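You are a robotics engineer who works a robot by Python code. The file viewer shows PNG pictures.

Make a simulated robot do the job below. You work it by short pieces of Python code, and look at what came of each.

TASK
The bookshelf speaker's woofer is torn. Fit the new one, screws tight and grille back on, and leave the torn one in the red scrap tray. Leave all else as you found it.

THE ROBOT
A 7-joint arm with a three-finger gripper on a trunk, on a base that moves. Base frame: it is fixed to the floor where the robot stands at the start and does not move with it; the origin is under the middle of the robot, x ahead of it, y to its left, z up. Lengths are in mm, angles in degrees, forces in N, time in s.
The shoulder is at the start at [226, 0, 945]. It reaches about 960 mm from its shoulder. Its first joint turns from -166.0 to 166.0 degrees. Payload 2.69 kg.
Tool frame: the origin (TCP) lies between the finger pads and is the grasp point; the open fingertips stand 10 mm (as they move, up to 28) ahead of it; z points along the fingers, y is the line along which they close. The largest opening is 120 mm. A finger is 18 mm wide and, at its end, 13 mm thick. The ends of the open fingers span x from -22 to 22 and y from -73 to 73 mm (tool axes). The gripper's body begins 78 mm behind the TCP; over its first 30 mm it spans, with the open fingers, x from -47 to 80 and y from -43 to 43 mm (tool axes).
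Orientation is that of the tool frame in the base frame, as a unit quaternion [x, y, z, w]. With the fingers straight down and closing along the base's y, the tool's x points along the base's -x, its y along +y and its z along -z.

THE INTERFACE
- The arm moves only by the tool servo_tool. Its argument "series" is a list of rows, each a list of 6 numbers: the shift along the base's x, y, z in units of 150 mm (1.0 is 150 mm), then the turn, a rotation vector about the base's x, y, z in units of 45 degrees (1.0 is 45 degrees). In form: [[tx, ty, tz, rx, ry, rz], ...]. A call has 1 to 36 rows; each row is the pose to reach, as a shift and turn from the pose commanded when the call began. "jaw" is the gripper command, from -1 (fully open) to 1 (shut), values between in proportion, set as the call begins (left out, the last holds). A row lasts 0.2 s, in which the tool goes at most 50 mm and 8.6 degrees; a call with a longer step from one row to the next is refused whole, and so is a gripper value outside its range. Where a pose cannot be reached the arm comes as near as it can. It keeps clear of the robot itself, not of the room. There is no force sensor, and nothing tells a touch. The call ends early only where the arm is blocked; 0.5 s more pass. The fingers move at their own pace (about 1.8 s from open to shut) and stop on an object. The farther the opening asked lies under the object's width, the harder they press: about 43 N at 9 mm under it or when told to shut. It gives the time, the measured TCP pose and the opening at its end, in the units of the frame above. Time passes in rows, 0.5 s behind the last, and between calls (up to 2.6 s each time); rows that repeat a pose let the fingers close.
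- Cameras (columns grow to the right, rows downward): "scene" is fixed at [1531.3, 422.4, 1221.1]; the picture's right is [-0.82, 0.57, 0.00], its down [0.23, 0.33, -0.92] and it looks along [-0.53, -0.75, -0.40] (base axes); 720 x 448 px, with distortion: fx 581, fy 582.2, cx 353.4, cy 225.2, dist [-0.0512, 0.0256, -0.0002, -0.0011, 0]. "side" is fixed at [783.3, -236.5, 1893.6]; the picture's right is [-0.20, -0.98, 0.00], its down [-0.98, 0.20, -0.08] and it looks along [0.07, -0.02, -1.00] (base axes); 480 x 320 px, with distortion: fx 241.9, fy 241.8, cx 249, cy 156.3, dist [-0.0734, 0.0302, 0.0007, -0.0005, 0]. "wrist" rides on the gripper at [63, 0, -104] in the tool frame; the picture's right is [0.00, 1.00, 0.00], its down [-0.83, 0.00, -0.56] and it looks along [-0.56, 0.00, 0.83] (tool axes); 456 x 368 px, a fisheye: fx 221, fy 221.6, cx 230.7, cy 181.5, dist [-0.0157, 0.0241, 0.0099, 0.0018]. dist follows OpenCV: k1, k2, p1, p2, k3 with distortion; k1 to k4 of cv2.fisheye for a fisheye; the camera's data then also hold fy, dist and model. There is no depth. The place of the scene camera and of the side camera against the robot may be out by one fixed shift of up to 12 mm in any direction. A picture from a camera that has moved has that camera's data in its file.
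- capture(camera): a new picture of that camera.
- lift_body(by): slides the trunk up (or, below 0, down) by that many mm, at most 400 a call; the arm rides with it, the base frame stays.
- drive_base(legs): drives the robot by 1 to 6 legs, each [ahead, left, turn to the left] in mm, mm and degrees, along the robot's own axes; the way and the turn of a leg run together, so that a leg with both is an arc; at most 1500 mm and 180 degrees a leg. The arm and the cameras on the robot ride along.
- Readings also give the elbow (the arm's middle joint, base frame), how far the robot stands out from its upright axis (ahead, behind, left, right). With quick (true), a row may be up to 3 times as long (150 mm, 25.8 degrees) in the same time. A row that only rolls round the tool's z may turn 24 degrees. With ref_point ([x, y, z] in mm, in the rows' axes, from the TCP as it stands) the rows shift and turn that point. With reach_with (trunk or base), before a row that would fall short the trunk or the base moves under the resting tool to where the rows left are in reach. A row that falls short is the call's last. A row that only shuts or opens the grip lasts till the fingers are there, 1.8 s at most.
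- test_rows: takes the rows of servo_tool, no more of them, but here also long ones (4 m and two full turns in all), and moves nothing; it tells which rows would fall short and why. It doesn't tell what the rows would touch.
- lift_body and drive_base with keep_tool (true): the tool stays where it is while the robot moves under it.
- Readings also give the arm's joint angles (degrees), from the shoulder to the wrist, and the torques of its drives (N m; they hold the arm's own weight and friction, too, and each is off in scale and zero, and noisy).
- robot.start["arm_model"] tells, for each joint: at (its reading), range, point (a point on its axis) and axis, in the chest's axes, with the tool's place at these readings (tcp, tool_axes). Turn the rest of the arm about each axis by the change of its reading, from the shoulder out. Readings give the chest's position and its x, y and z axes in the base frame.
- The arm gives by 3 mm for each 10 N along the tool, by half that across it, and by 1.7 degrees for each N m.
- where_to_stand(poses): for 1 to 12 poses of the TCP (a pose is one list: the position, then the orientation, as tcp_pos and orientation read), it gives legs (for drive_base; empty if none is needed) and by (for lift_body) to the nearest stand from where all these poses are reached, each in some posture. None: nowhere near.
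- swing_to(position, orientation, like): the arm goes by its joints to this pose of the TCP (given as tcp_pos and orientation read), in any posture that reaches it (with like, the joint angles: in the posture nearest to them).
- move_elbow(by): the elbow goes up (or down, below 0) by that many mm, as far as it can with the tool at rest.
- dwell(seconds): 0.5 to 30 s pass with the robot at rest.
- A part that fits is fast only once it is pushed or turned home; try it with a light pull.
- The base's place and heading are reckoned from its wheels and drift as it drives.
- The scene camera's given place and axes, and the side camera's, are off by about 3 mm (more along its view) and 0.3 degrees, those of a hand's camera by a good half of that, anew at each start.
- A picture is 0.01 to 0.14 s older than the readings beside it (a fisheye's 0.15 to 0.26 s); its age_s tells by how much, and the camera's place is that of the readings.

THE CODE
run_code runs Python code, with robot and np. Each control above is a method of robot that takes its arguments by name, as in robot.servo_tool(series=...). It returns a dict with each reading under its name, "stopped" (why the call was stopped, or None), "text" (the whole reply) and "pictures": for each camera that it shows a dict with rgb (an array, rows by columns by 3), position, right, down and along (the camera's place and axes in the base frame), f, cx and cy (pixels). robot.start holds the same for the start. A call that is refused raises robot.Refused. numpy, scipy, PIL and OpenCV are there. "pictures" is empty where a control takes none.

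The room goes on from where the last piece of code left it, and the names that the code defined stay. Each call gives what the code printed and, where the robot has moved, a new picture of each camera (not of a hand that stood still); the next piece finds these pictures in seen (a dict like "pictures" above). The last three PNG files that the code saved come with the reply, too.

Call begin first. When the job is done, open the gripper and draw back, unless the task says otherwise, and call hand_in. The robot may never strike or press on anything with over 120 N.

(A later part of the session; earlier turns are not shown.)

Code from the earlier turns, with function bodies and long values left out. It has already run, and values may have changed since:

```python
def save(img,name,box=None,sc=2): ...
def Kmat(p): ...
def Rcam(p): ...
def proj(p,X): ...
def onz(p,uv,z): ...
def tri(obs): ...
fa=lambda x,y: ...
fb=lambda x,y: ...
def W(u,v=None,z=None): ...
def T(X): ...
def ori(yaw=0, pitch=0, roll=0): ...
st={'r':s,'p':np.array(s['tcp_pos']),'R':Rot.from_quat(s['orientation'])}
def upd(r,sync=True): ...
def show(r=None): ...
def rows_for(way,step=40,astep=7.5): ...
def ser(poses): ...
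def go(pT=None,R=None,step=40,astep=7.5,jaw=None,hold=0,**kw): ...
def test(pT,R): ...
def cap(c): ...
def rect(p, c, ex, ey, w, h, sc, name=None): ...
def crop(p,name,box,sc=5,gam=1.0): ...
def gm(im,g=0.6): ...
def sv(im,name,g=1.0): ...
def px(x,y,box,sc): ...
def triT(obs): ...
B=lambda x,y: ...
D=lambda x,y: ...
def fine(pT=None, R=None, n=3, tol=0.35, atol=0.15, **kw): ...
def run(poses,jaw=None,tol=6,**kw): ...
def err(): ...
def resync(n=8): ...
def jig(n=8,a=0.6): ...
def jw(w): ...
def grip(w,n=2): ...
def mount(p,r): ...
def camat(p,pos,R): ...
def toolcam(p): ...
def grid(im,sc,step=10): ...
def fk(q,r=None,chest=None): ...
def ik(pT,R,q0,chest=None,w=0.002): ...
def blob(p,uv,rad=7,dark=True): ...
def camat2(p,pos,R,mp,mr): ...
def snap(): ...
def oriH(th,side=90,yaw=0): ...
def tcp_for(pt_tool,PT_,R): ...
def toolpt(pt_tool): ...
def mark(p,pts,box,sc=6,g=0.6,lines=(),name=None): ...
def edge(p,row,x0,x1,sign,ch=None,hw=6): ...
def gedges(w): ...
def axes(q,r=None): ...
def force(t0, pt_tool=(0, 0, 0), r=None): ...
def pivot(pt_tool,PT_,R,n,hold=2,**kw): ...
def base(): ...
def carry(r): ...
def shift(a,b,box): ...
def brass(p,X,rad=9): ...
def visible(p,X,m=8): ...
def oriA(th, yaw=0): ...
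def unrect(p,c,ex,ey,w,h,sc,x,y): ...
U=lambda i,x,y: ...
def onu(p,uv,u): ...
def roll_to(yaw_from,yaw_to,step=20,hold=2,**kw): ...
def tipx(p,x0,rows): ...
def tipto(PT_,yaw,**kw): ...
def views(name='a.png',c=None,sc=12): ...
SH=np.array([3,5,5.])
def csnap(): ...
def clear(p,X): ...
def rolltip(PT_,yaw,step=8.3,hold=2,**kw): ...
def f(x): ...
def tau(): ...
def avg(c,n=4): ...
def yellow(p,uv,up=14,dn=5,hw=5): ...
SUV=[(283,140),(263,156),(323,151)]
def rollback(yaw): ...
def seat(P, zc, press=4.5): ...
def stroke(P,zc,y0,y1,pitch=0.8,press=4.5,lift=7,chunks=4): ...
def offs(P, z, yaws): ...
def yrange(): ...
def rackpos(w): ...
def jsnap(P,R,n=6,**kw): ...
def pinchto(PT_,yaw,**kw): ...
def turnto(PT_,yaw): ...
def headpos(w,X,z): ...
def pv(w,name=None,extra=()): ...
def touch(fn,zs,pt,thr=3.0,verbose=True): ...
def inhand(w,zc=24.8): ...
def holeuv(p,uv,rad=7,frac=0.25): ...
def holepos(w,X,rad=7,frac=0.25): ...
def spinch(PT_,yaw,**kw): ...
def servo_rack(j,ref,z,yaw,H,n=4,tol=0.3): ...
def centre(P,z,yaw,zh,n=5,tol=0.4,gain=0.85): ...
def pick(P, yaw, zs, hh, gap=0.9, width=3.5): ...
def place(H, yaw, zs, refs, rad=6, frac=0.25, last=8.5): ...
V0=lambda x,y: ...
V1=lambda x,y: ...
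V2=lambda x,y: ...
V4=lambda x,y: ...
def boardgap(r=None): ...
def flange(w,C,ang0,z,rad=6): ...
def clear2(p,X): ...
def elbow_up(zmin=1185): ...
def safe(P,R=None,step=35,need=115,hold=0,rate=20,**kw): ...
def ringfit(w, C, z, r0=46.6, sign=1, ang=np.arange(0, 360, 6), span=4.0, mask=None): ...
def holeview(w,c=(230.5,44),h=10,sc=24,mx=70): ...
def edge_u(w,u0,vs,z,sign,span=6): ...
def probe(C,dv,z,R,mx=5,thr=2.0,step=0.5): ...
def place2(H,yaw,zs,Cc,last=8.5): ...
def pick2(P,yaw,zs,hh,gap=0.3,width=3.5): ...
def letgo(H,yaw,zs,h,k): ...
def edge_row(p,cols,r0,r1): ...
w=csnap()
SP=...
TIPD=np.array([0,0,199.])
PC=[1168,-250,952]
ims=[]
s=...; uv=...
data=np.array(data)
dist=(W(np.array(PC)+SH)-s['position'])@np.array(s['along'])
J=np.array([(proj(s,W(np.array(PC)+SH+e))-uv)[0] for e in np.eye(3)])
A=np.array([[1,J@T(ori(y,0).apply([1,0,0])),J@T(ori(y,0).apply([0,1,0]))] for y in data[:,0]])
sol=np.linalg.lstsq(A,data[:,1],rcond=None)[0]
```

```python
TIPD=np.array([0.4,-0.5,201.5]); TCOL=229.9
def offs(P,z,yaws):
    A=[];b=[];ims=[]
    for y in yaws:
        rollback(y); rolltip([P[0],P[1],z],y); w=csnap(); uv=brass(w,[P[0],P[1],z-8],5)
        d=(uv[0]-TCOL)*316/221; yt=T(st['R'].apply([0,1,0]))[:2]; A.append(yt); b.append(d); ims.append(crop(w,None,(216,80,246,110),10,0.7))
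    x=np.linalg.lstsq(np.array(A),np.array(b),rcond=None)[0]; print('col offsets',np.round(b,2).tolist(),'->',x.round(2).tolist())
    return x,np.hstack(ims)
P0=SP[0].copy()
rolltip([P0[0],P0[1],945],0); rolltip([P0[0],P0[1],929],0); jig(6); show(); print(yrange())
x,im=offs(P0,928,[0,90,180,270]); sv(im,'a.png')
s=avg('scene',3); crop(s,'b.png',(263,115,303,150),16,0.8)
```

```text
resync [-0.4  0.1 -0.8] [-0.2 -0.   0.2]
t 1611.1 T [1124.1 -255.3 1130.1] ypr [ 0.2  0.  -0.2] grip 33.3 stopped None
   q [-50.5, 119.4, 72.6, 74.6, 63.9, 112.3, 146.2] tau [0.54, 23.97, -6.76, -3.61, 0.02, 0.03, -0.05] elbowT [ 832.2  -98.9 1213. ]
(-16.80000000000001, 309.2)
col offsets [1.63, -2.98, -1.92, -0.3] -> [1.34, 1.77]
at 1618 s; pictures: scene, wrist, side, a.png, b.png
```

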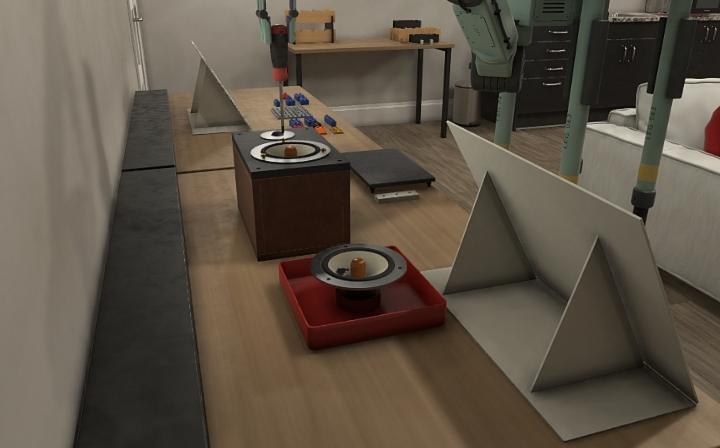

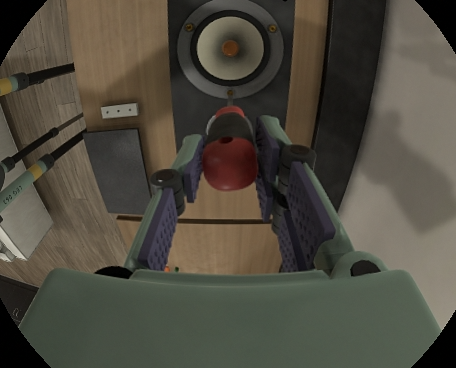

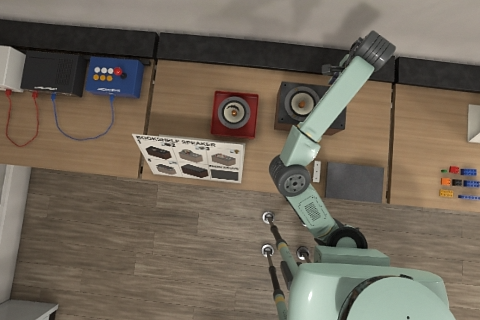

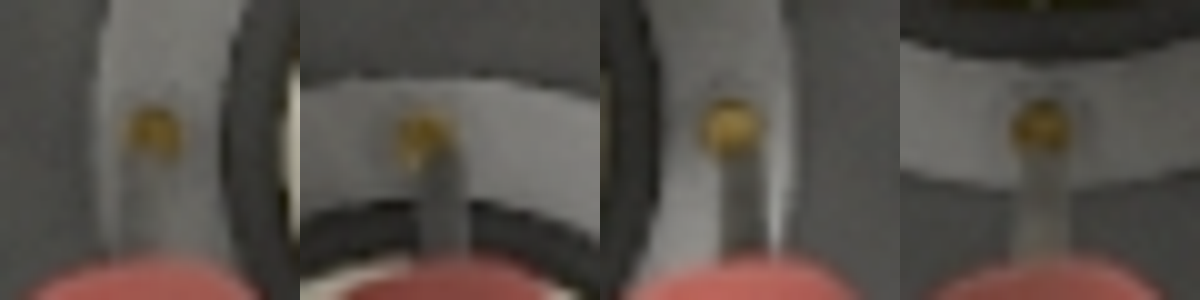

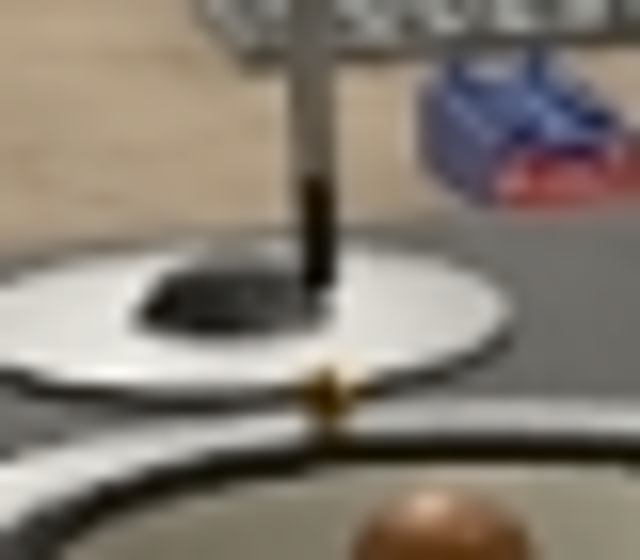

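```python
P0[:2]+=x
x,im=offs(P0,926,[305,215,125,35,305]); sv(im,'a.png'); P0[:2]+=x; print(P0)
tipto([P0[0],P0[1],924],305,hold=2)
def tdown(P,z0,z1,thr=4.5,step=0.8):
    ts=[];rec=[]
    for z in np.arange(z0,z1,-step):
        tipto([P[0],P[1],z],st['yaw'],hold=2)
        if len(ts)<3: ts.append(tau()); continue
        F=force(np.mean(ts,0),TIPD); rec.append((round(float(z),1),F.tolist()))
        if F[2]<-thr: break
    for r_ in rec: print('  ',r_)
    return z,F,np.mean(ts,0)
z,F,tb=tdown(P0,923,909)
s=avg('scene',3); w=csnap(); sv(np.hstack([crop(s,None,(263,115,303,155),16,0.8),crop(w,None,(210,75,250,115),16,0.7)]),'b.png')
```

```text
col offsets [-3.04, 0.12, 0.88, -0.75, -3.78] -> [-1.85, -1.83]
[1122.8 -256.2  917.5]
   (920.6, [-0.4, 0.1, 0.9])
   (919.8, [-0.1, 0.1, 1.1])
   (919.0, [-0.1, -0.0, 0.5])
   (918.2, [-0.7, 0.4, 0.8])
   (917.4, [-0.6, 0.2, 0.5])
   (916.6, [-0.6, 0.4, -2.6])
   (915.8, [-0.6, 0.3, -2.1])
   (915.0, [-0.6, 0.2, -5.5])
at 1638 s; pictures: scene, wrist, side, a.png, b.png
```

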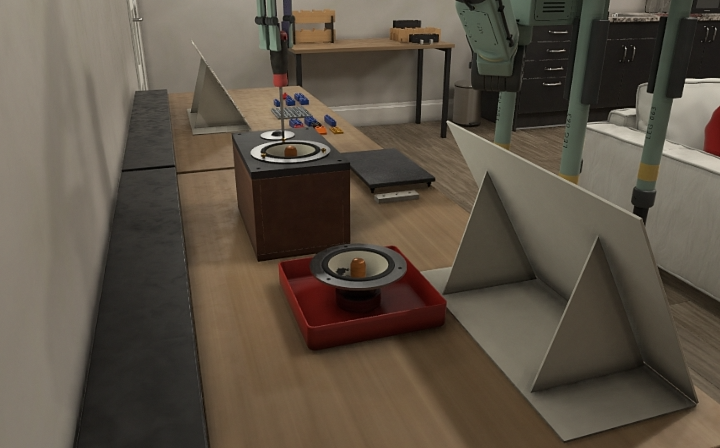

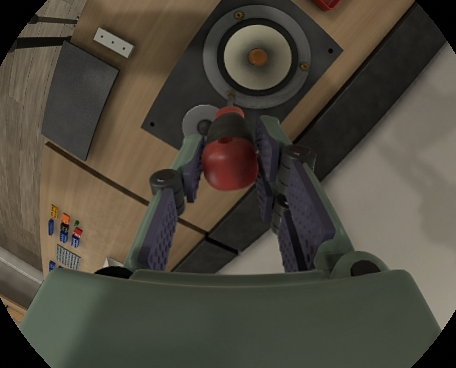

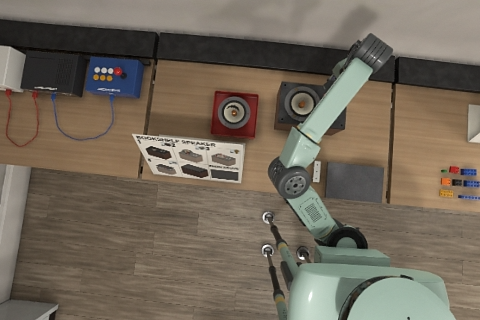

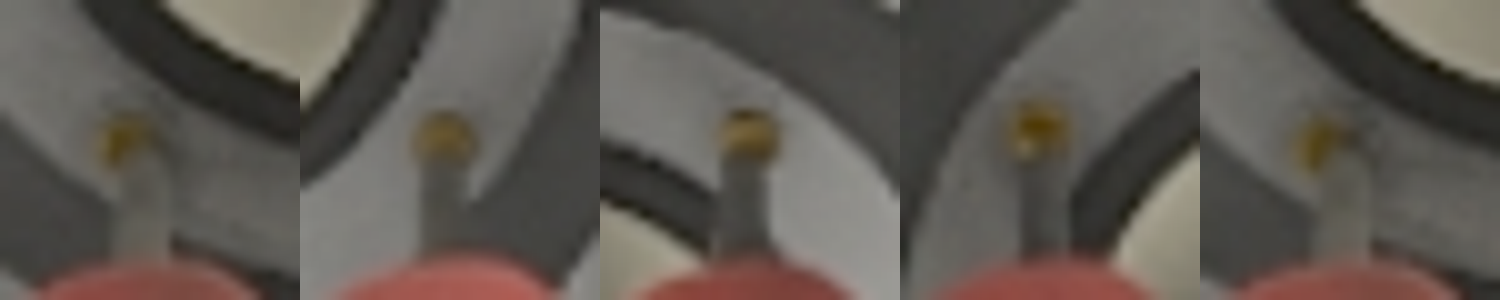

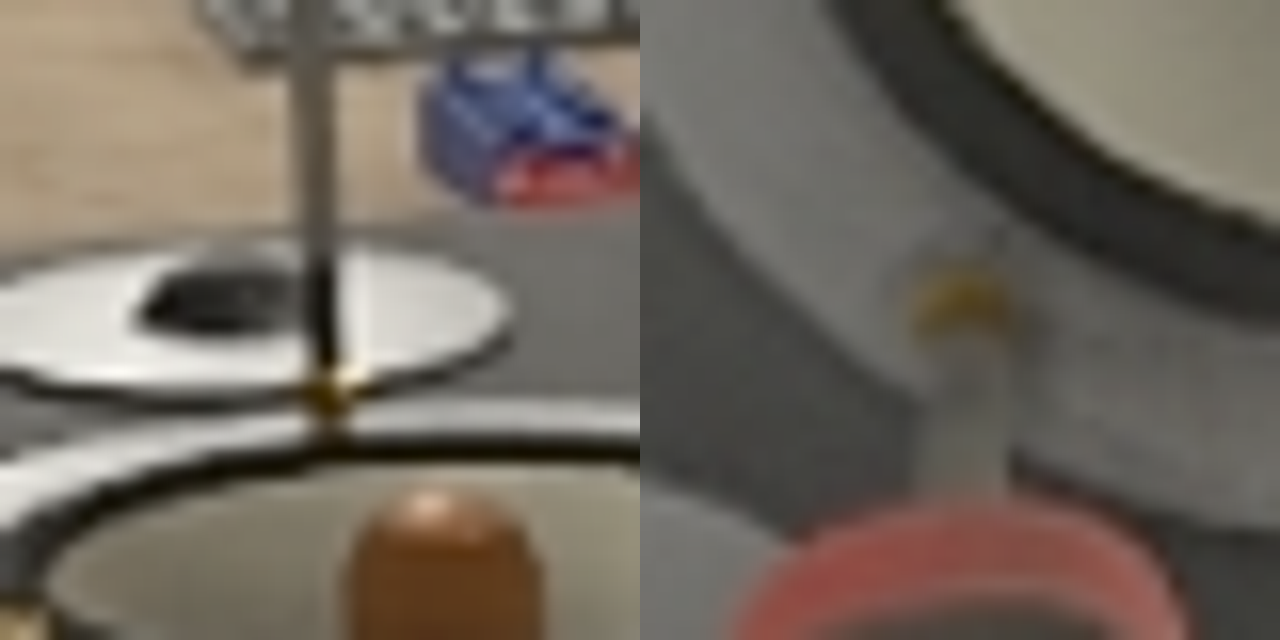

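```python
def tstroke(P,zc,y0,y1,dstep=16.5,thr=0.3,press=4.5,pitch=0.7,lift=7,stay=False):
    rollback(y0); t=seat(P,zc,press); out=[]; F0=force(t,TIPD)
    w=csnap(); uv=brass(w,[P[0],P[1],zc],5); col=None if uv is None else round(float(uv[0]-TCOL),1)
    n=int(np.ceil(abs(y1-y0)/dstep)); hit=False
    for i in range(1,n+1):
        y=y0+(y1-y0)*i/n; rolltip([P[0],P[1],zc-press+pitch*(y-y0)/360],y,hold=0)
        out.append((y,force(t,TIPD)[2],tau()[6]-t[6],err()[0][2]))
        if abs(out[-1][2])>thr: hit=True; break
    out=np.array(out); zc=zc+pitch*(y-y0)/360
    print('seat F',F0,'col',col,'end yaw',round(y,1),'zc',round(zc,2),'Fz',out[:3,1].mean().round(1),out[-3:,1].mean().round(1),'HIT' if hit else '')
    print('   tau7',' '.join('%.2f'%a for a in out[:,2]))
    if not(hit or stay): tipto([P[0],P[1],zc+lift],y,step=3,hold=1)
    return zc,hit,t
def hrow(k):
    s=avg('scene',5); return yellow(s,SUV[k],up=4),crop(s,None,(SUV[k][0]-12,SUV[k][1]-14,SUV[k][0]+12,SUV[k][1]+8),14,0.8)
tipto([P0[0],P0[1],924],305,step=3,hold=1)
zc=917.2; ims=[]; y_,im=hrow(0); print(y_); ims.append(im)
for i in range(2):
    zc,hit,t=tstroke(P0,zc,285,15)
    y_,im=hrow(0); print(y_); ims.append(im)
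    if hit: break
sv(np.hstack(ims),'a.png')
```

```text
[283.1 139.7 226.5]
seat F [ -0.5  -0.2 -10.8] col -0.4 end yaw 15.0 zc 916.68 Fz -9.8 -8.6 
   tau7 -0.02 0.03 -0.04 0.00 0.02 -0.02 -0.01 0.02 0.01 0.00 -0.01 0.02 0.02 0.01 -0.02 0.00 0.05
[283.5 139.6 277. ]
t 1662.6 T [1122.2 -256.6 1120.5] ypr [-75.3  -0.1   0.4] grip 33.3 stopped None
   q [-52.0, 121.0, 75.4, 77.0, 61.7, 108.8, -138.2] tau [0.78, 17.58, -2.29, -2.39, -0.06, -0.06, -0.08] elbowT [ 826.4 -100.9 1222.2]
Traceback (most recent call last):
  File "code61", line 16, in seat
    tipto([P[0],P[1],zc-press],y,step=2,hold=2); return t
    ~~~~~^^^^^^^^^^^^^^^^^^^^^^^^^^^^^^^^^^^^^^
  File "code54", line 10, in tipto
    R=ori(yaw,0); return go(np.array(PT_,float)-T(R.apply(TIPD)),R,**kw)
                         ~~^^^^^^^^^^^^^^^^^^^^^^^^^^^^^^^^^^^^^^^^^^^^^
  File "code3", line 49, in go
    return run(poses,jaw,**kw)
  File "code13", line 19, in run
    show(r); raise RuntimeError('OFF by %s mm %s deg'%(T(ev),T(er)))
             ^^^^^^^^^^^^^^^^^^^^^^^^^^^^^^^^^^^^^^^^^^^^^^^^^^^^^^^
RuntimeError: OFF by [-1.2 -0.1  6.8] mm [ 0.2 -0.4 -0.3] deg
at 1663 s; pictures: scene, wrist, side
```

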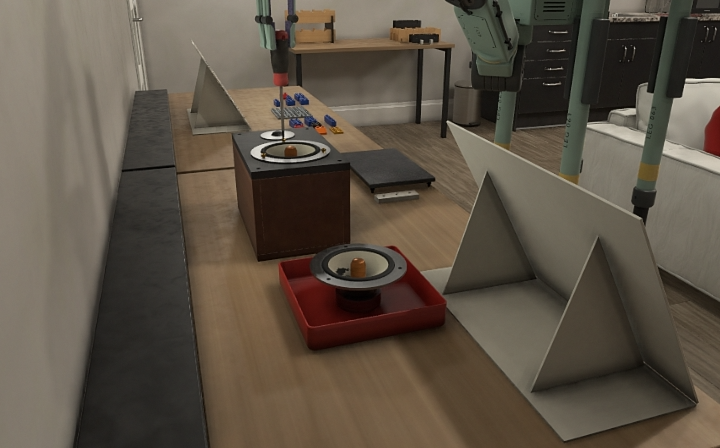

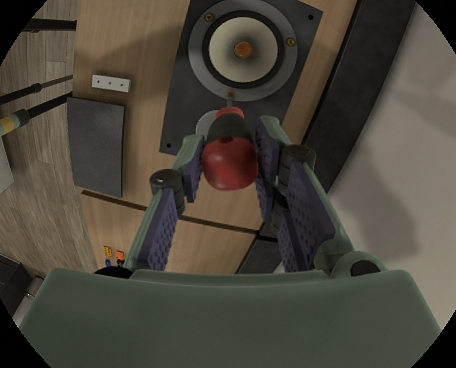

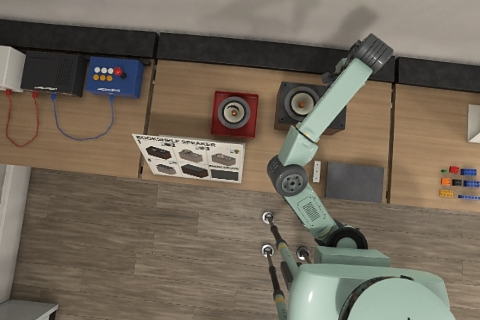

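```python
s=avg('scene',4); w=camat(avg('wrist',4),st['p'],st['R']); sv(np.hstack([crop(s,None,(263,115,303,155),16,0.8),crop(w,None,(210,75,250,115),16,0.7)]),'b.png')
print(force(t,TIPD),toolpt(TIPD),st['yaw'],brass(w,[P0[0],P0[1],917],5))
sv(np.hstack(ims),'a.png')
```

```text
[  0.2  -0.2 -16.1] [1122.8 -256.2  912.2] 285 [230.3  93.4]
at 1663 s; pictures: b.png, a.png
```

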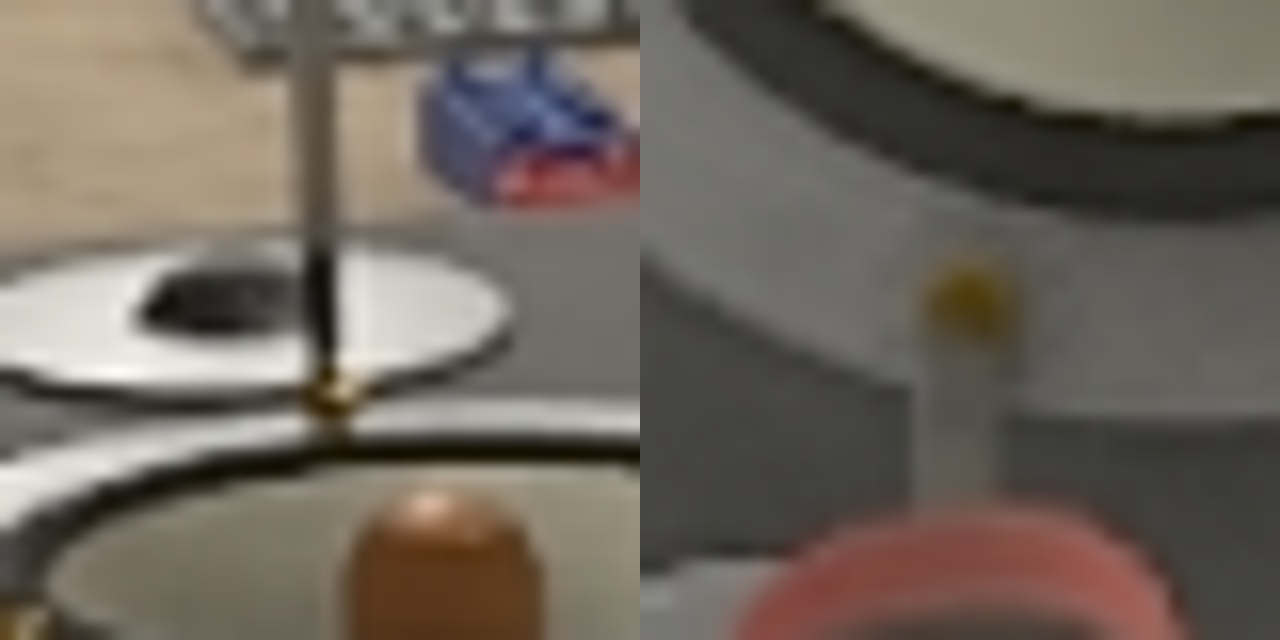

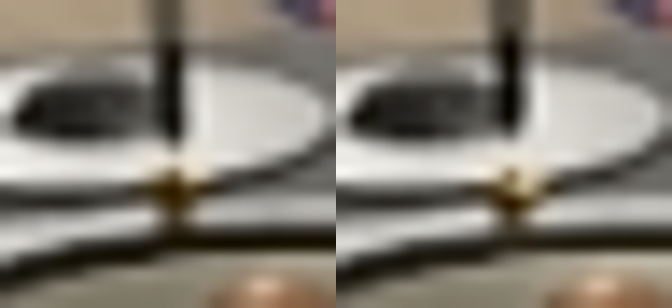

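```python
wbad=w
ANG=np.radians([-90.9,29.1,149.1]); REL=np.c_[65*np.cos(ANG),65*np.sin(ANG)]
def screw_est(w,P,k,zf=912.6):
    rf=ringfit(w,np.array(P[:2])-REL[k],zf,span=5.5); return rf[0][:2]+REL[k],rf
def toolxy(e): return np.array([T(st['R'].apply([1,0,0]))[:2]@e,T(st['R'].apply([0,1,0]))[:2]@e])
e,rf=screw_est(wbad,P0,0,912.6-6.5); print('bad',rf,toolxy(e-P0[:2]).round(2))
tipto([P0[0],P0[1],926],285,step=3,hold=2)
for y in (285,240,195,150,105,60,15,305):
    rollback(y); tipto([P0[0],P0[1],926],y,hold=2); w=camat(avg('wrist',2),st['p'],st['R']); e,rf=screw_est(w,P0,0); h=T(onz(w,brass(w,[P0[0],P0[1],918],5),918))
    print(y,rf,'ring',toolxy(e-P0[:2]).round(2),(e-P0[:2]).round(2),'head',toolxy(h[:2]-P0[:2]).round(2),err())
```

```text
bad (array([1123.4, -190.1,   46.3]), 60, np.float64(0.16)) [ 1.2 -0.2]
Traceback (most recent call last):
  File "code146", line 10, in <module>
    rollback(y); tipto([P0[0],P0[1],926],y,hold=2); w=camat(avg('wrist',2),st['p'],st['R']); e,rf=screw_est(w,P0,0); h=T(onz(w,brass(w,[P0[0],P0[1],918],5),918))
                                                                                                                         ~~~^^^^^^^^^^^^^^^^^^^^^^^^^^^^^^^^^^^^
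  File "code2", line 28, in onz
    d=ray(p,uv); o=np.array(p['position'])
TypeError: 'numpy.ndarray' object is not callable
at 1665 s; pictures: scene, wrist, side
```

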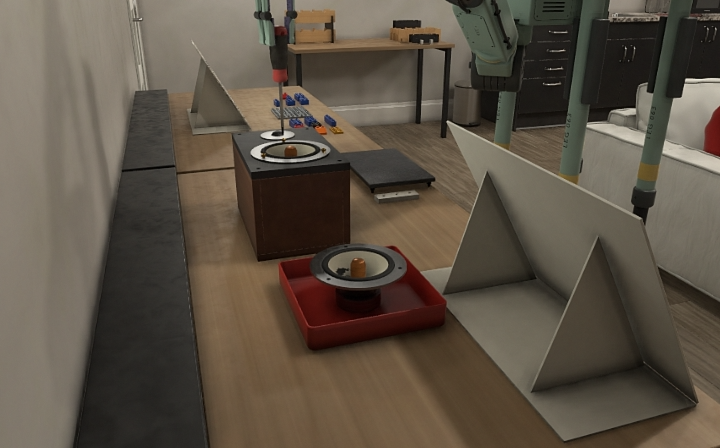

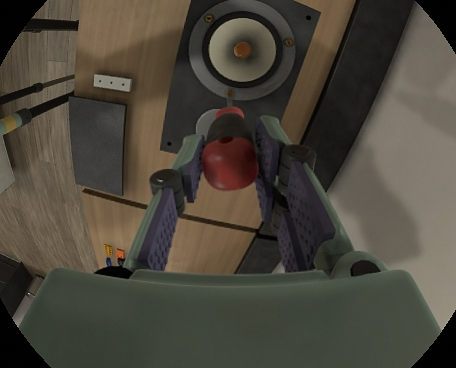

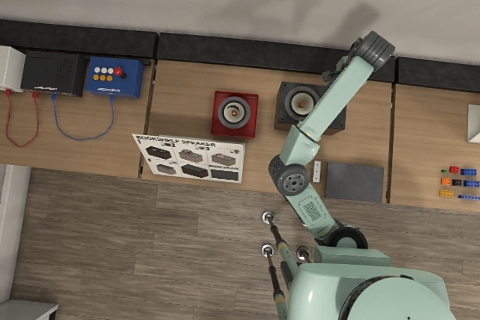

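```python
import linecache,ast
def restore(name,upto=200):
    found=None
    for i in range(upto):
        src=''.join(linecache.getlines('code%d'%i))
        if not src: continue
        try: tr=ast.parse(src)
        except: continue
        for n_ in tr.body:
            if isinstance(n_,ast.FunctionDef) and n_.name==name: found=ast.get_source_segment(src,n_)
    exec(found,globals()); return found
print(restore('ray'))
# any other helper names that are no longer functions?
names=set()
for i in range(200):
    src=''.join(linecache.getlines('code%d'%i))
    try: names|={n_.name for n_ in ast.parse(src).body if isinstance(n_,ast.FunctionDef)}
    except: pass
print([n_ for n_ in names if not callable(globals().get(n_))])
for y in (285,240,195,150,105,60,15,305):
    rollback(y); tipto([P0[0],P0[1],926],y,hold=2); w=camat(avg('wrist',2),st['p'],st['R']); e,rf=screw_est(w,P0,0); h=T(onz(w,brass(w,[P0[0],P0[1],918],5),918))
    print(y,rf[0],'ring',toolxy(e-P0[:2]).round(2).tolist(),(e-P0[:2]).round(2).tolist(),'head',toolxy(h[:2]-P0[:2]).round(2).tolist(),err())
```

```text
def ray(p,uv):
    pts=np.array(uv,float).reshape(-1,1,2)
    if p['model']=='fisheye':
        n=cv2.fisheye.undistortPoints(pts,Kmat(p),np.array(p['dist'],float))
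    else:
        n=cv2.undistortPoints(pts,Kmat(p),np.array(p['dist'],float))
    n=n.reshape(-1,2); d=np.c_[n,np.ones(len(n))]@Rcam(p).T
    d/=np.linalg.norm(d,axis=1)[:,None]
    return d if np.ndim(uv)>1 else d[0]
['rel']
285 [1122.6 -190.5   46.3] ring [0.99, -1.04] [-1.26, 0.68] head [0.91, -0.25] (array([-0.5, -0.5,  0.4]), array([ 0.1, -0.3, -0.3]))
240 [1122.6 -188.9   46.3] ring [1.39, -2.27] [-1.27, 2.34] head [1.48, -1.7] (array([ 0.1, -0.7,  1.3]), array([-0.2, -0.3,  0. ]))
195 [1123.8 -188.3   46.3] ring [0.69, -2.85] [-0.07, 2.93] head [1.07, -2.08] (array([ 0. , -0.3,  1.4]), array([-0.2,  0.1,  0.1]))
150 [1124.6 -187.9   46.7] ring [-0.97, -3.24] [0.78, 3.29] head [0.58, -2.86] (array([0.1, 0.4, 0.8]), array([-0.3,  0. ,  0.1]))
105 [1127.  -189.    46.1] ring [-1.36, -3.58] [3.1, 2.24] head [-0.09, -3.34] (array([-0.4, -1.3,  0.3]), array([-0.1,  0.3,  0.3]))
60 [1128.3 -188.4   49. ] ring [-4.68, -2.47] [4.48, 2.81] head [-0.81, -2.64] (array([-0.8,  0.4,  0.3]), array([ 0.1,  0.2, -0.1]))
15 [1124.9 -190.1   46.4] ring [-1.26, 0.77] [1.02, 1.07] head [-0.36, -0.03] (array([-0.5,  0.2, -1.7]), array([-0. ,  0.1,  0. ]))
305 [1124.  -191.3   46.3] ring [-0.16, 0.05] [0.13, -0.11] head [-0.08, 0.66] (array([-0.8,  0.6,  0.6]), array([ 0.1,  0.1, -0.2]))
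at 1680 s; pictures: scene, wrist, side
```

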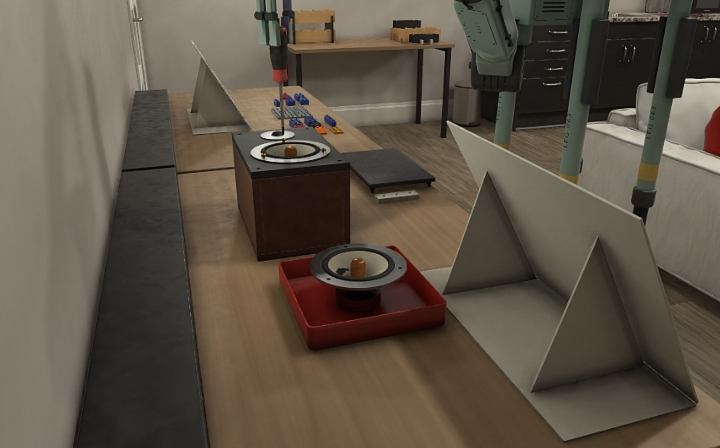

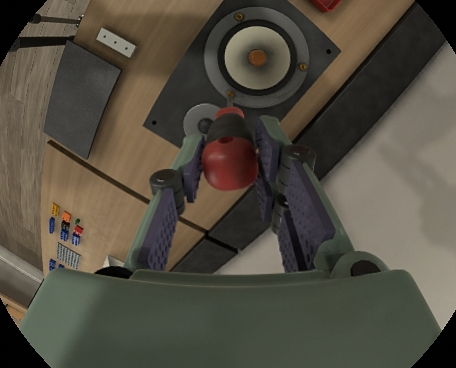

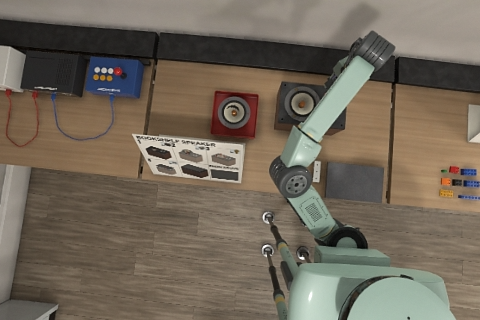

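```python
restore('rel')
HB=np.array([0.0,0.45])   # head offset (tool x,y) that means centred
def aim(P,zc,hover=7,n=4,tol=0.35):
    P=np.array(P,float); y=st['yaw']; log=[]
    for i in range(n):
        tipto([P[0],P[1],zc+hover],y,hold=3); w=camat(avg('wrist',2),st['p'],st['R']); h=T(onz(w,brass(w,[P[0],P[1],zc+0.8],5),zc+0.8))
        e=toolxy(h[:2]-P[:2])-HB; log.append(e.round(2).tolist())
        if np.linalg.norm(e)<tol: break
        P[:2]+=0.8*T(st['R'].apply([e[0],e[1],0]))[:2]
    return P,log
def ferrule(k,n=3):
    s=avg('scene',n); x0=SUV[k][0]; y0=SUV[k][1]-75; im=s['rgb'][y0:y0+30,x0-18:x0+12].astype(float)
    r=(im[...,0]-im[...,1])/(im[...,0]+15); wgt=np.clip((r-0.3)/0.2,0,1); Y,X=np.mgrid[y0:y0+30,x0-18:x0+12]
    return round(float((wgt*Y).sum()/wgt.sum()),2),round(float(wgt.sum()))
def seat2(P,zc,press=4.5):
    y=st['yaw']; tipto([P[0],P[1],zc+3],y,step=2,hold=1); tipto([P[0],P[1],zc+2],y,hold=2); t=tau()
    tipto([P[0],P[1],zc-press/2],y,step=1.5,hold=1,tol=10); tipto([P[0],P[1],zc-press],y,step=1.5,hold=2,tol=10); return t
zc=917.0
P,lg=aim(P0,zc); print(lg,P,ferrule(0))
t=seat2(P,zc); print(force(t,TIPD),err(),ferrule(0))
w=camat(avg('wrist',3),T(0*st['p'])*0+st['p']+[0,0,4.0],st['R']); e,rf=screw_est(w,P,0); print(rf,toolxy(e-P[:2]))
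s=avg('scene',4); sv(np.hstack([crop(s,None,(253,60,313,155),8,0.8),crop(w,None,(210,75,250,115),19,0.7)]),'b.png')
```

```text
[[-0.01, 0.43], [-0.13, 0.52], [-0.17, 0.46], [0.49, -1.43]] [1122.7 -256.1  917.5] (76.72, 162)
[-0.4 -0.2 -8.5] (array([-0.9,  0.5,  5.5]), array([ 0.3, -0.1, -0.2])) (80.57, 155)
(array([1123.5, -192. ,   46.2]), 60, np.float64(0.15)) [-0.6 -0.7]
at 1687 s; pictures: scene, wrist, side, b.png
```

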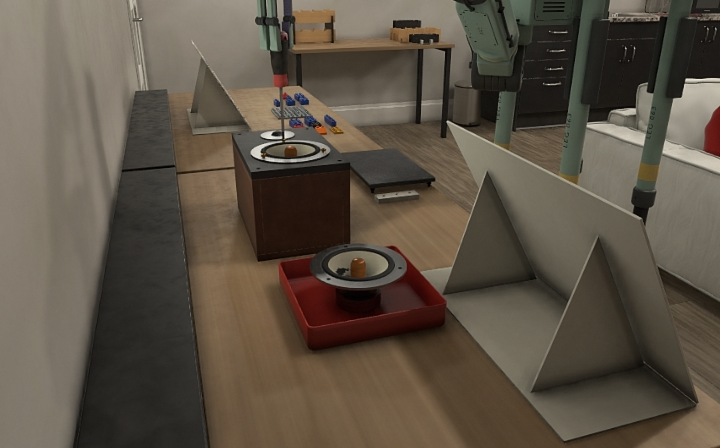

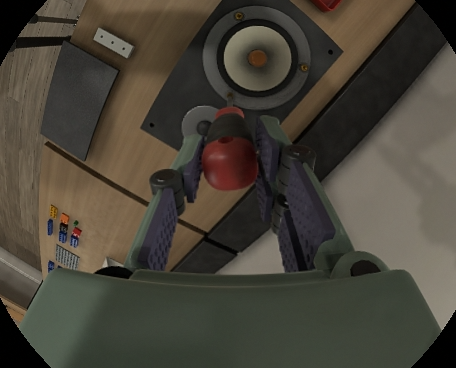

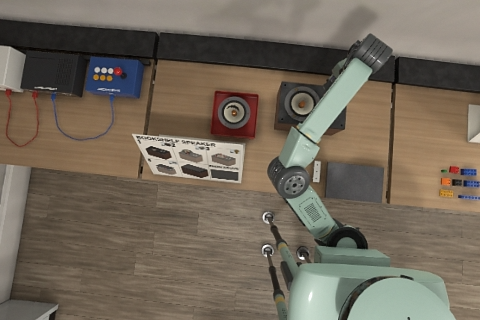

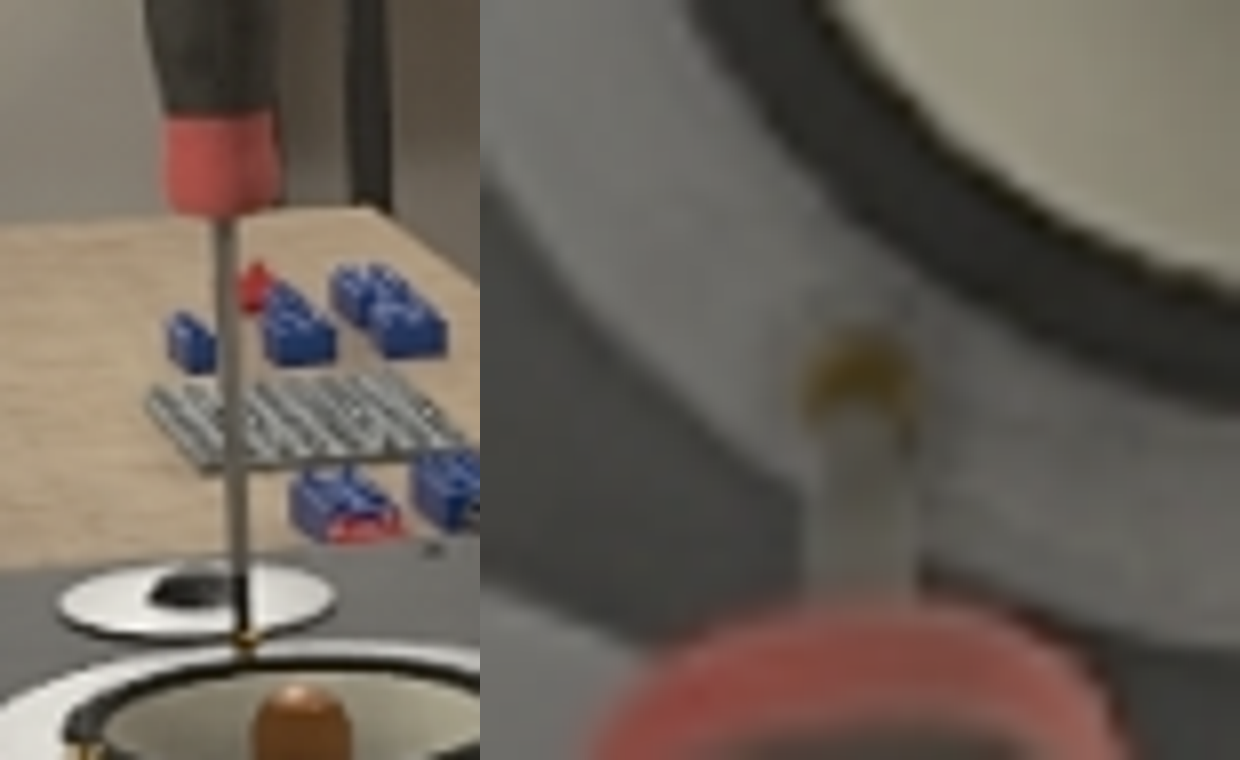

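```python
HB=np.array([-0.5,0.0])
def turn(k,P,zc,t,y1,dstep=16.5,thr=0.25,press=4.5,pitch=0.7):
    y0=st['yaw']; n=int(np.ceil(abs(y1-y0)/dstep)); hit=False; out=[]; f0=ferrule(k,2)
    for i in range(1,n+1):
        y=y0+(y1-y0)*i/n; rolltip([P[0],P[1],zc-press+pitch*(y-y0)/360],y,hold=0,tol=10)
        out.append((y,force(t,TIPD)[2],tau()[6]-t[6]))
        if abs(out[-1][2])>thr: hit=True; break
    out=np.array(out); zc=zc+pitch*(y-y0)/360; f1=ferrule(k,2)
    print('turned',round(y0),'->',round(y,1),'zc',round(zc,2),'Fz',out[:3,1].mean().round(1),out[-3:,1].mean().round(1),'ferrule',f0,f1,'HIT' if hit else '')
    print('   tau7',' '.join('%.2f'%a for a in out[:,2]))
    return zc,hit
def reseat(k,P,zc,y0,press=4.5,fmax=13.5):
    tipto([P[0],P[1],zc+7],st['yaw'],step=3,hold=1,tol=10); rollback(y0)
    for i in range(3):
        P,lg=aim(P,zc,tol=0.8,n=3); t=seat2(P,zc,press); F=force(t,TIPD); print('aim',lg,'F',F,'ferrule',ferrule(k,2))
        if -F[2]<fmax*press/4.5: return P,t,True
    return P,t,False
zc,hit=turn(0,P,zc,t,-10)
if not hit:
    P,t,ok=reseat(0,P,zc,305)
    if ok: zc,hit=turn(0,P,zc,t,-10)
```

```text
turned 305 -> -10.0 zc 916.39 Fz -8.0 -5.3 ferrule (80.6, 155) (81.61, 144) 
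   tau7 0.04 -0.02 0.01 -0.02 -0.01 0.03 0.00 0.00 0.04 0.03 -0.01 0.00 0.00 0.01 0.00 -0.04 0.00 -0.02 0.05 -0.06
aim [[0.45, 0.49]] F [-0.2 -0.4 -6.7] ferrule (81.04, 153)
turned 305 -> -10.0 zc 915.78 Fz -6.9 -3.6 ferrule (81.03, 153) (81.94, 143) 
   tau7 0.03 0.00 0.02 -0.01 0.03 -0.02 0.04 0.00 0.06 0.00 0.01 -0.03 0.02 0.04 0.03 0.00 0.02 0.06 0.04 0.02
at 1727 s; pictures: scene, wrist, side
```

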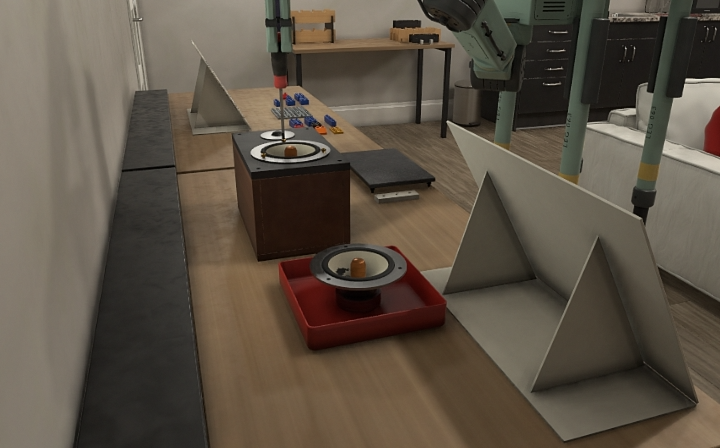

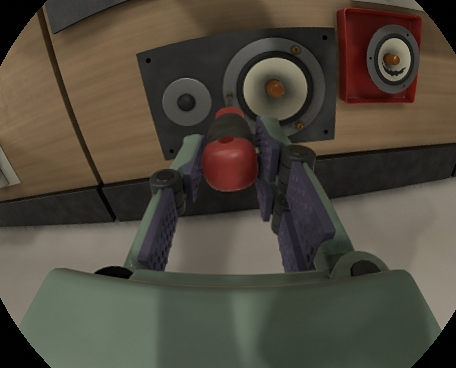

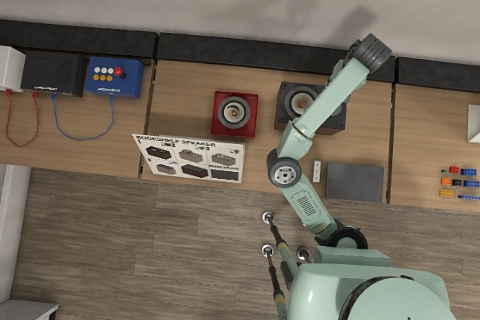

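```python
zc-=1.2
for i in range(2):
    P,t,ok=reseat(0,P,zc,305)
    if not ok: break
    zc,hit=turn(0,P,zc,t,-10,dstep=8.2,pitch=1.0)
    if hit: break
show()
```

```text
aim [[0.91, 1.18], [0.88, -0.0], [-0.09, -0.65]] F [-0.7  0.5 -6.4] ferrule (81.43, 149)
turned 305 -> -10.0 zc 913.7 Fz -7.0 -3.3 ferrule (81.43, 150) (82.38, 141) 
   tau7 -0.01 0.02 0.01 0.00 -0.01 0.02 0.02 0.00 -0.02 0.00 0.03 0.07 0.07 0.02 0.04 -0.02 -0.02 0.00 0.04 0.04 -0.03 0.00 0.03 0.06 0.03 0.04 0.04 -0.04 -0.01 -0.01 0.02 0.02 0.05 0.00 0.05 0.03 0.01 -0.01 0.00
aim [[-0.56, -0.52]] F [ 0.2  0.  -8.2] ferrule (81.7, 153)
turned 305 -> -10.0 zc 912.83 Fz -7.7 -4.4 ferrule (81.71, 153) (82.75, 140) 
   tau7 0.03 0.01 0.02 -0.01 0.08 0.05 0.03 0.04 0.01 0.00 0.01 0.01 0.01 0.00 0.01 -0.01 -0.01 0.07 0.05 0.00 -0.01 0.01 0.04 -0.01 0.04 -0.02 0.05 0.00 -0.01 0.03 0.02 -0.05 0.04 0.05 0.06 0.03 0.05 0.01 0.05
t 1794.2 T [1121.5 -254.5 1115. ] ypr [-10.4  -0.   -0.4] grip 33.0 stopped None
   q [-49.9, 113.6, 67.6, 77.0, 69.5, 115.4, 154.0] tau [-0.2, 22.03, -4.89, -2.75, 0.56, 0.35, -0.02] elbowT [ 847.1  -88.2 1184.7]
at 1794 s; pictures: scene, wrist, side
```

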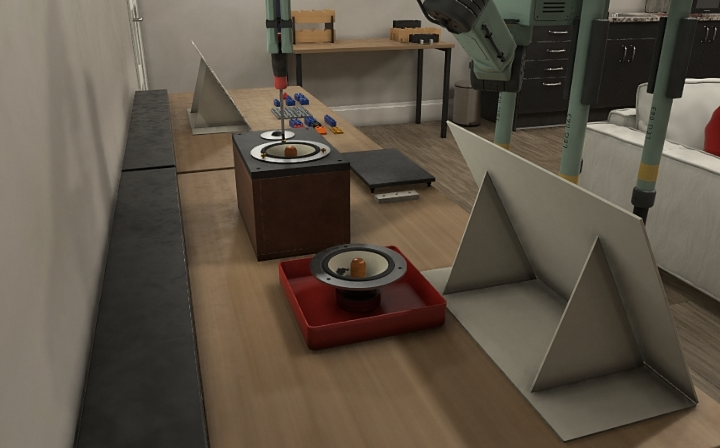

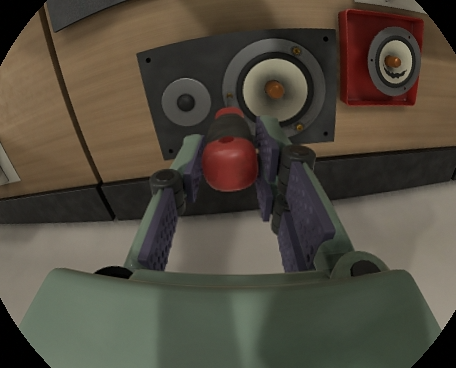

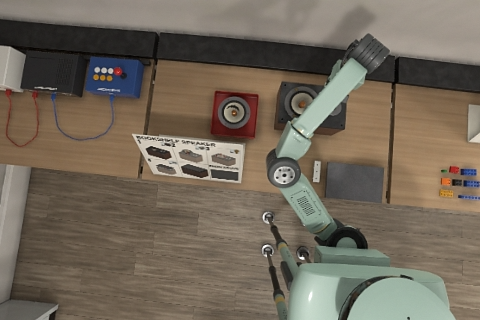

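```python
def liftoff(P,zc,h=8):
    tipto([P[0],P[1],zc+h],st['yaw'],step=3,hold=1,tol=10)
def elb():
    z=T(st['r']['elbow'])[2]
    if z<1210: st['r']=robot.move_elbow(by=float(1228-z))
liftoff(P,zc,14); elb(); show(); y_,im=hrow(0); print(y_); sv(im,'a.png')
P,t,ok=reseat(0,P,zc,305,press=5.5)
if ok: zc,hit=turn(0,P,zc,t,-10,dstep=8.2,pitch=0.8,press=5.5)
show()
```

```text
t 1796.6 T [1122.  -253.7 1131.7] ypr [-10.3   0.3   0.3] grip 33.0 stopped None
   q [-51.7, 123.5, 77.1, 74.5, 59.7, 109.1, 158.8] tau [0.05, 23.17, -6.91, -4.71, -0.05, -0.03, -0.04] elbowT [ 823.  -104.7 1232.7]
[283.3 140.2 244. ]
aim [[-0.37, -0.99], [-0.17, -0.03]] F [-0.5  0.1 -7.3] ferrule (81.98, 148)
turned 305 -> 30.4 zc 912.21 Fz -8.5 -6.3 ferrule (82.02, 147) (82.61, 153) HIT
   tau7 -0.04 -0.08 -0.04 0.00 -0.01 0.00 -0.05 -0.01 0.01 -0.03 -0.02 -0.07 0.01 -0.01 -0.01 -0.01 -0.01 0.04 -0.01 0.00 0.05 0.08 0.10 0.06 0.07 0.14 0.14 0.15 0.11 0.15 0.19 0.16 0.19 0.27
t 1826.5 T [1119.8 -253.1 1115.2] ypr [30.5  0.4 -0.4] grip 33.0 stopped None
   q [-50.3, 113.5, 67.3, 78.1, 69.7, 114.8, 112.7] tau [1.04, 21.73, -4.38, -2.19, -0.4, 1.06, 0.23] elbowT [ 841.9  -89.1 1182.8]
at 1827 s; pictures: scene, wrist, side, a.png
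```

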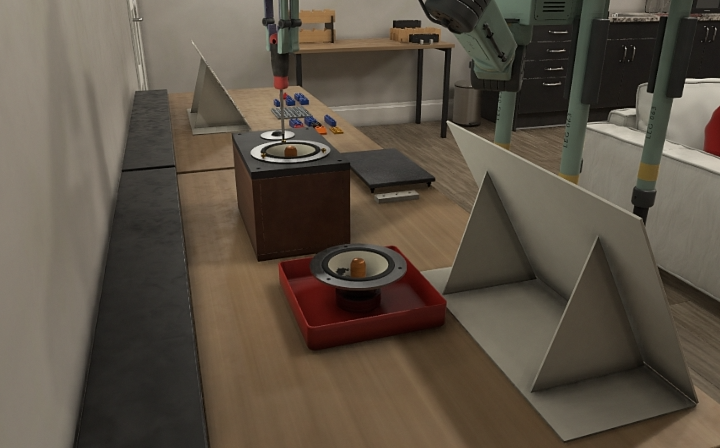

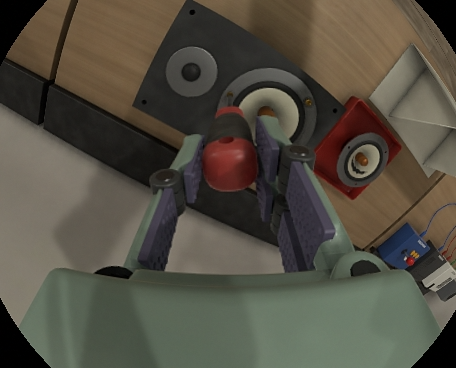

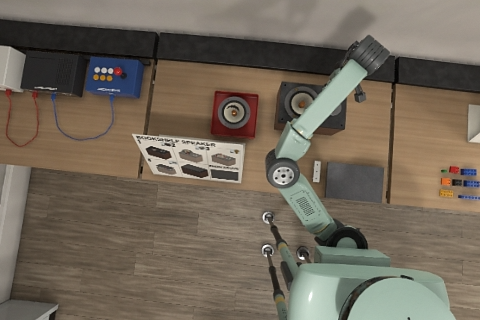

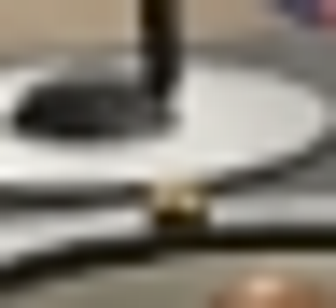

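```python
def creep(P,zc,t,n,d=3,thr=0.45,press=6.5):
    out=[]
    for i in range(n):
        y=st['yaw']-d; rolltip([P[0],P[1],zc-press],y,hold=1,tol=10); tq=tau()[6]-t[6]; out.append((round(y,1),round(float(tq),2),float(force(t,TIPD)[2]),float(err()[1][2]),st['r']['grip_width']))
        if tq>thr: break
    for o in out: print(o)
    return out
o=creep(P,zc,t,10)
```

```text
(27.4, 0.22, -6.6, 0.38, 33.0)
(24.4, 0.24, -7.2, 0.05, 33.0)
(21.4, 0.25, -10.4, 0.3, 33.0)
(18.4, 0.11, -8.0, 0.09, 33.0)
(15.4, 0.28, -8.0, 0.45, 33.0)
(12.4, 0.21, -8.4, 0.02, 33.0)
(9.4, 0.28, -7.3, 0.15, 33.0)
(6.4, 0.29, -7.4, 0.39, 33.0)
(3.4, 0.3, -7.8, 0.39, 33.0)
(0.4, 0.27, -7.5, 0.28, 33.0)
at 1833 s; pictures: scene, wrist, side
```

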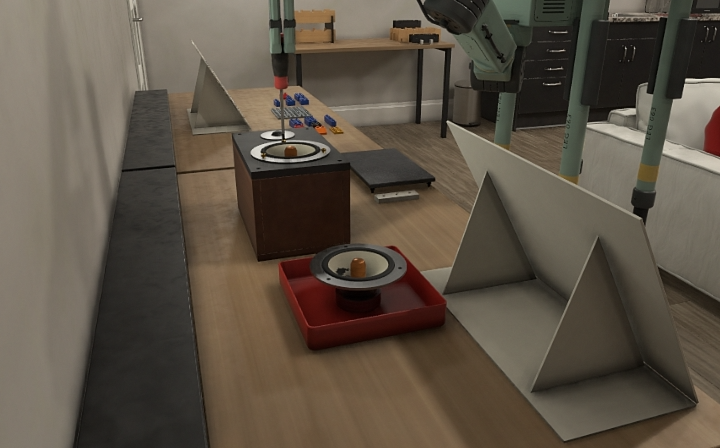

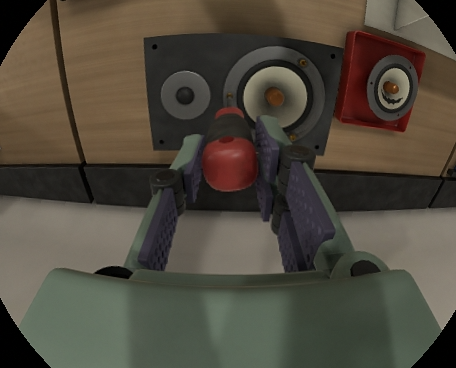

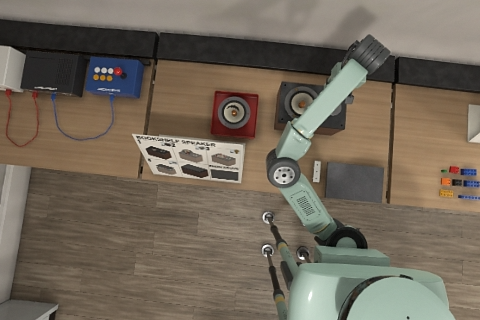

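```python
liftoff(P,zc,12); elb()
P,t,ok=reseat(0,P,zc,305,press=6.5)
if ok: o=creep(P,zc,t,24,d=4,thr=0.45,press=7)
```

```text
aim [[-0.51, -0.75], [-0.32, 0.19]] F [ -0.2  -0.4 -10. ] ferrule (82.07, 148)
(301, -0.02, -10.1, -0.34, 33.0)
(297, -0.02, -9.9, -0.41, 33.0)
(293, 0.0, -9.7, -0.55, 33.0)
(289, -0.03, -9.7, -0.44, 33.0)
(285, -0.01, -9.1, -0.49, 33.0)
(281, 0.01, -7.1, -0.39, 33.0)
(277, 0.05, -7.0, -0.45, 33.0)
(273, 0.03, -6.5, -0.28, 33.0)
(269, 0.28, -7.4, 0.6, 33.0)
(265, 0.24, -8.8, 0.18, 33.0)
(261, 0.32, -9.2, 0.52, 33.0)
(257, 0.35, -10.1, 0.36, 33.0)
(253, 0.27, -9.5, 0.56, 33.0)
(249, 0.28, -6.9, 0.31, 33.0)
(245, 0.3, -8.1, 0.51, 33.0)
(241, 0.32, -8.3, 0.51, 33.0)
(237, 0.36, -6.4, 0.34, 33.0)
(233, 0.4, -6.7, 0.72, 33.0)
(229, 0.36, -8.9, 0.62, 33.0)
(225, 0.39, -5.2, 0.59, 33.0)
(221, 0.39, -8.6, 0.7, 33.0)
(217, 0.43, -8.2, 0.49, 33.0)
(213, 0.45, -8.4, 0.65, 33.0)
(209, 0.48, -8.3, 1.07, 33.0)
at 1860 s; pictures: scene, wrist, side
```

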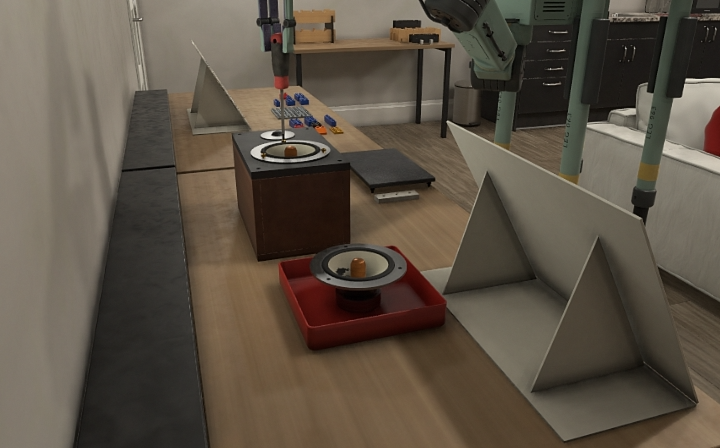

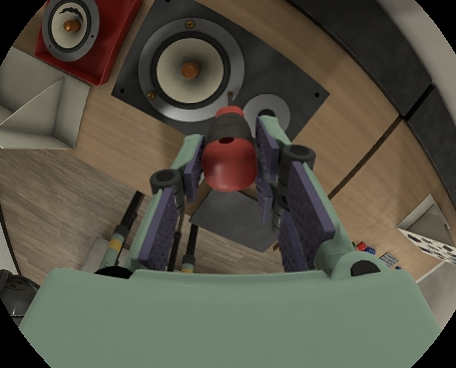

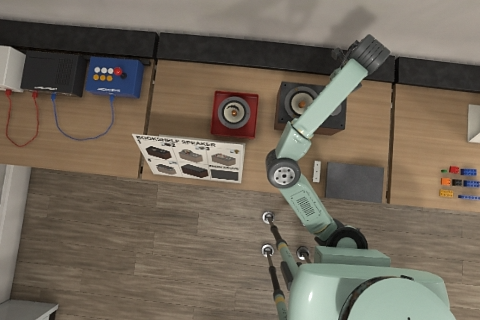

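```python
def creep(P,zc,t,n,d=3,thr=0.45,press=6.5,drop=True):
    out=[]; mx=0
    for i in range(n):
        y=st['yaw']-d
        if y<yrange()[0]+2: break
        rolltip([P[0],P[1],zc-press],y,hold=1,tol=12); tq=tau()[6]-t[6]; out.append((round(y,1),round(float(tq),2),float(force(t,TIPD)[2]),float(err()[1][2]),st['r']['grip_width']))
        mx=max(mx,tq)
        if tq>thr or (drop and mx>0.4 and tq<0.4*mx): break
    print(' '.join('%g:%.2f/%.0f'%(o[0],o[1],-o[2]) for o in out),'grip',out[-1][4],'twist',out[-1][3])
    return out
o=creep(P,zc,t,30,d=3,thr=0.75,press=8); print(ferrule(0))
w=camat(avg('wrist',3),st['p'],st['R']); crop(w,'a.png',(180,70,280,210),5,0.7)
```

```text
206:0.47/11 203:0.44/8 200:0.49/10 197:0.49/11 194:0.99/8 grip 33.6 twist 2.18
(82.51, 148)
at 1863 s; pictures: scene, wrist, side, a.png
```

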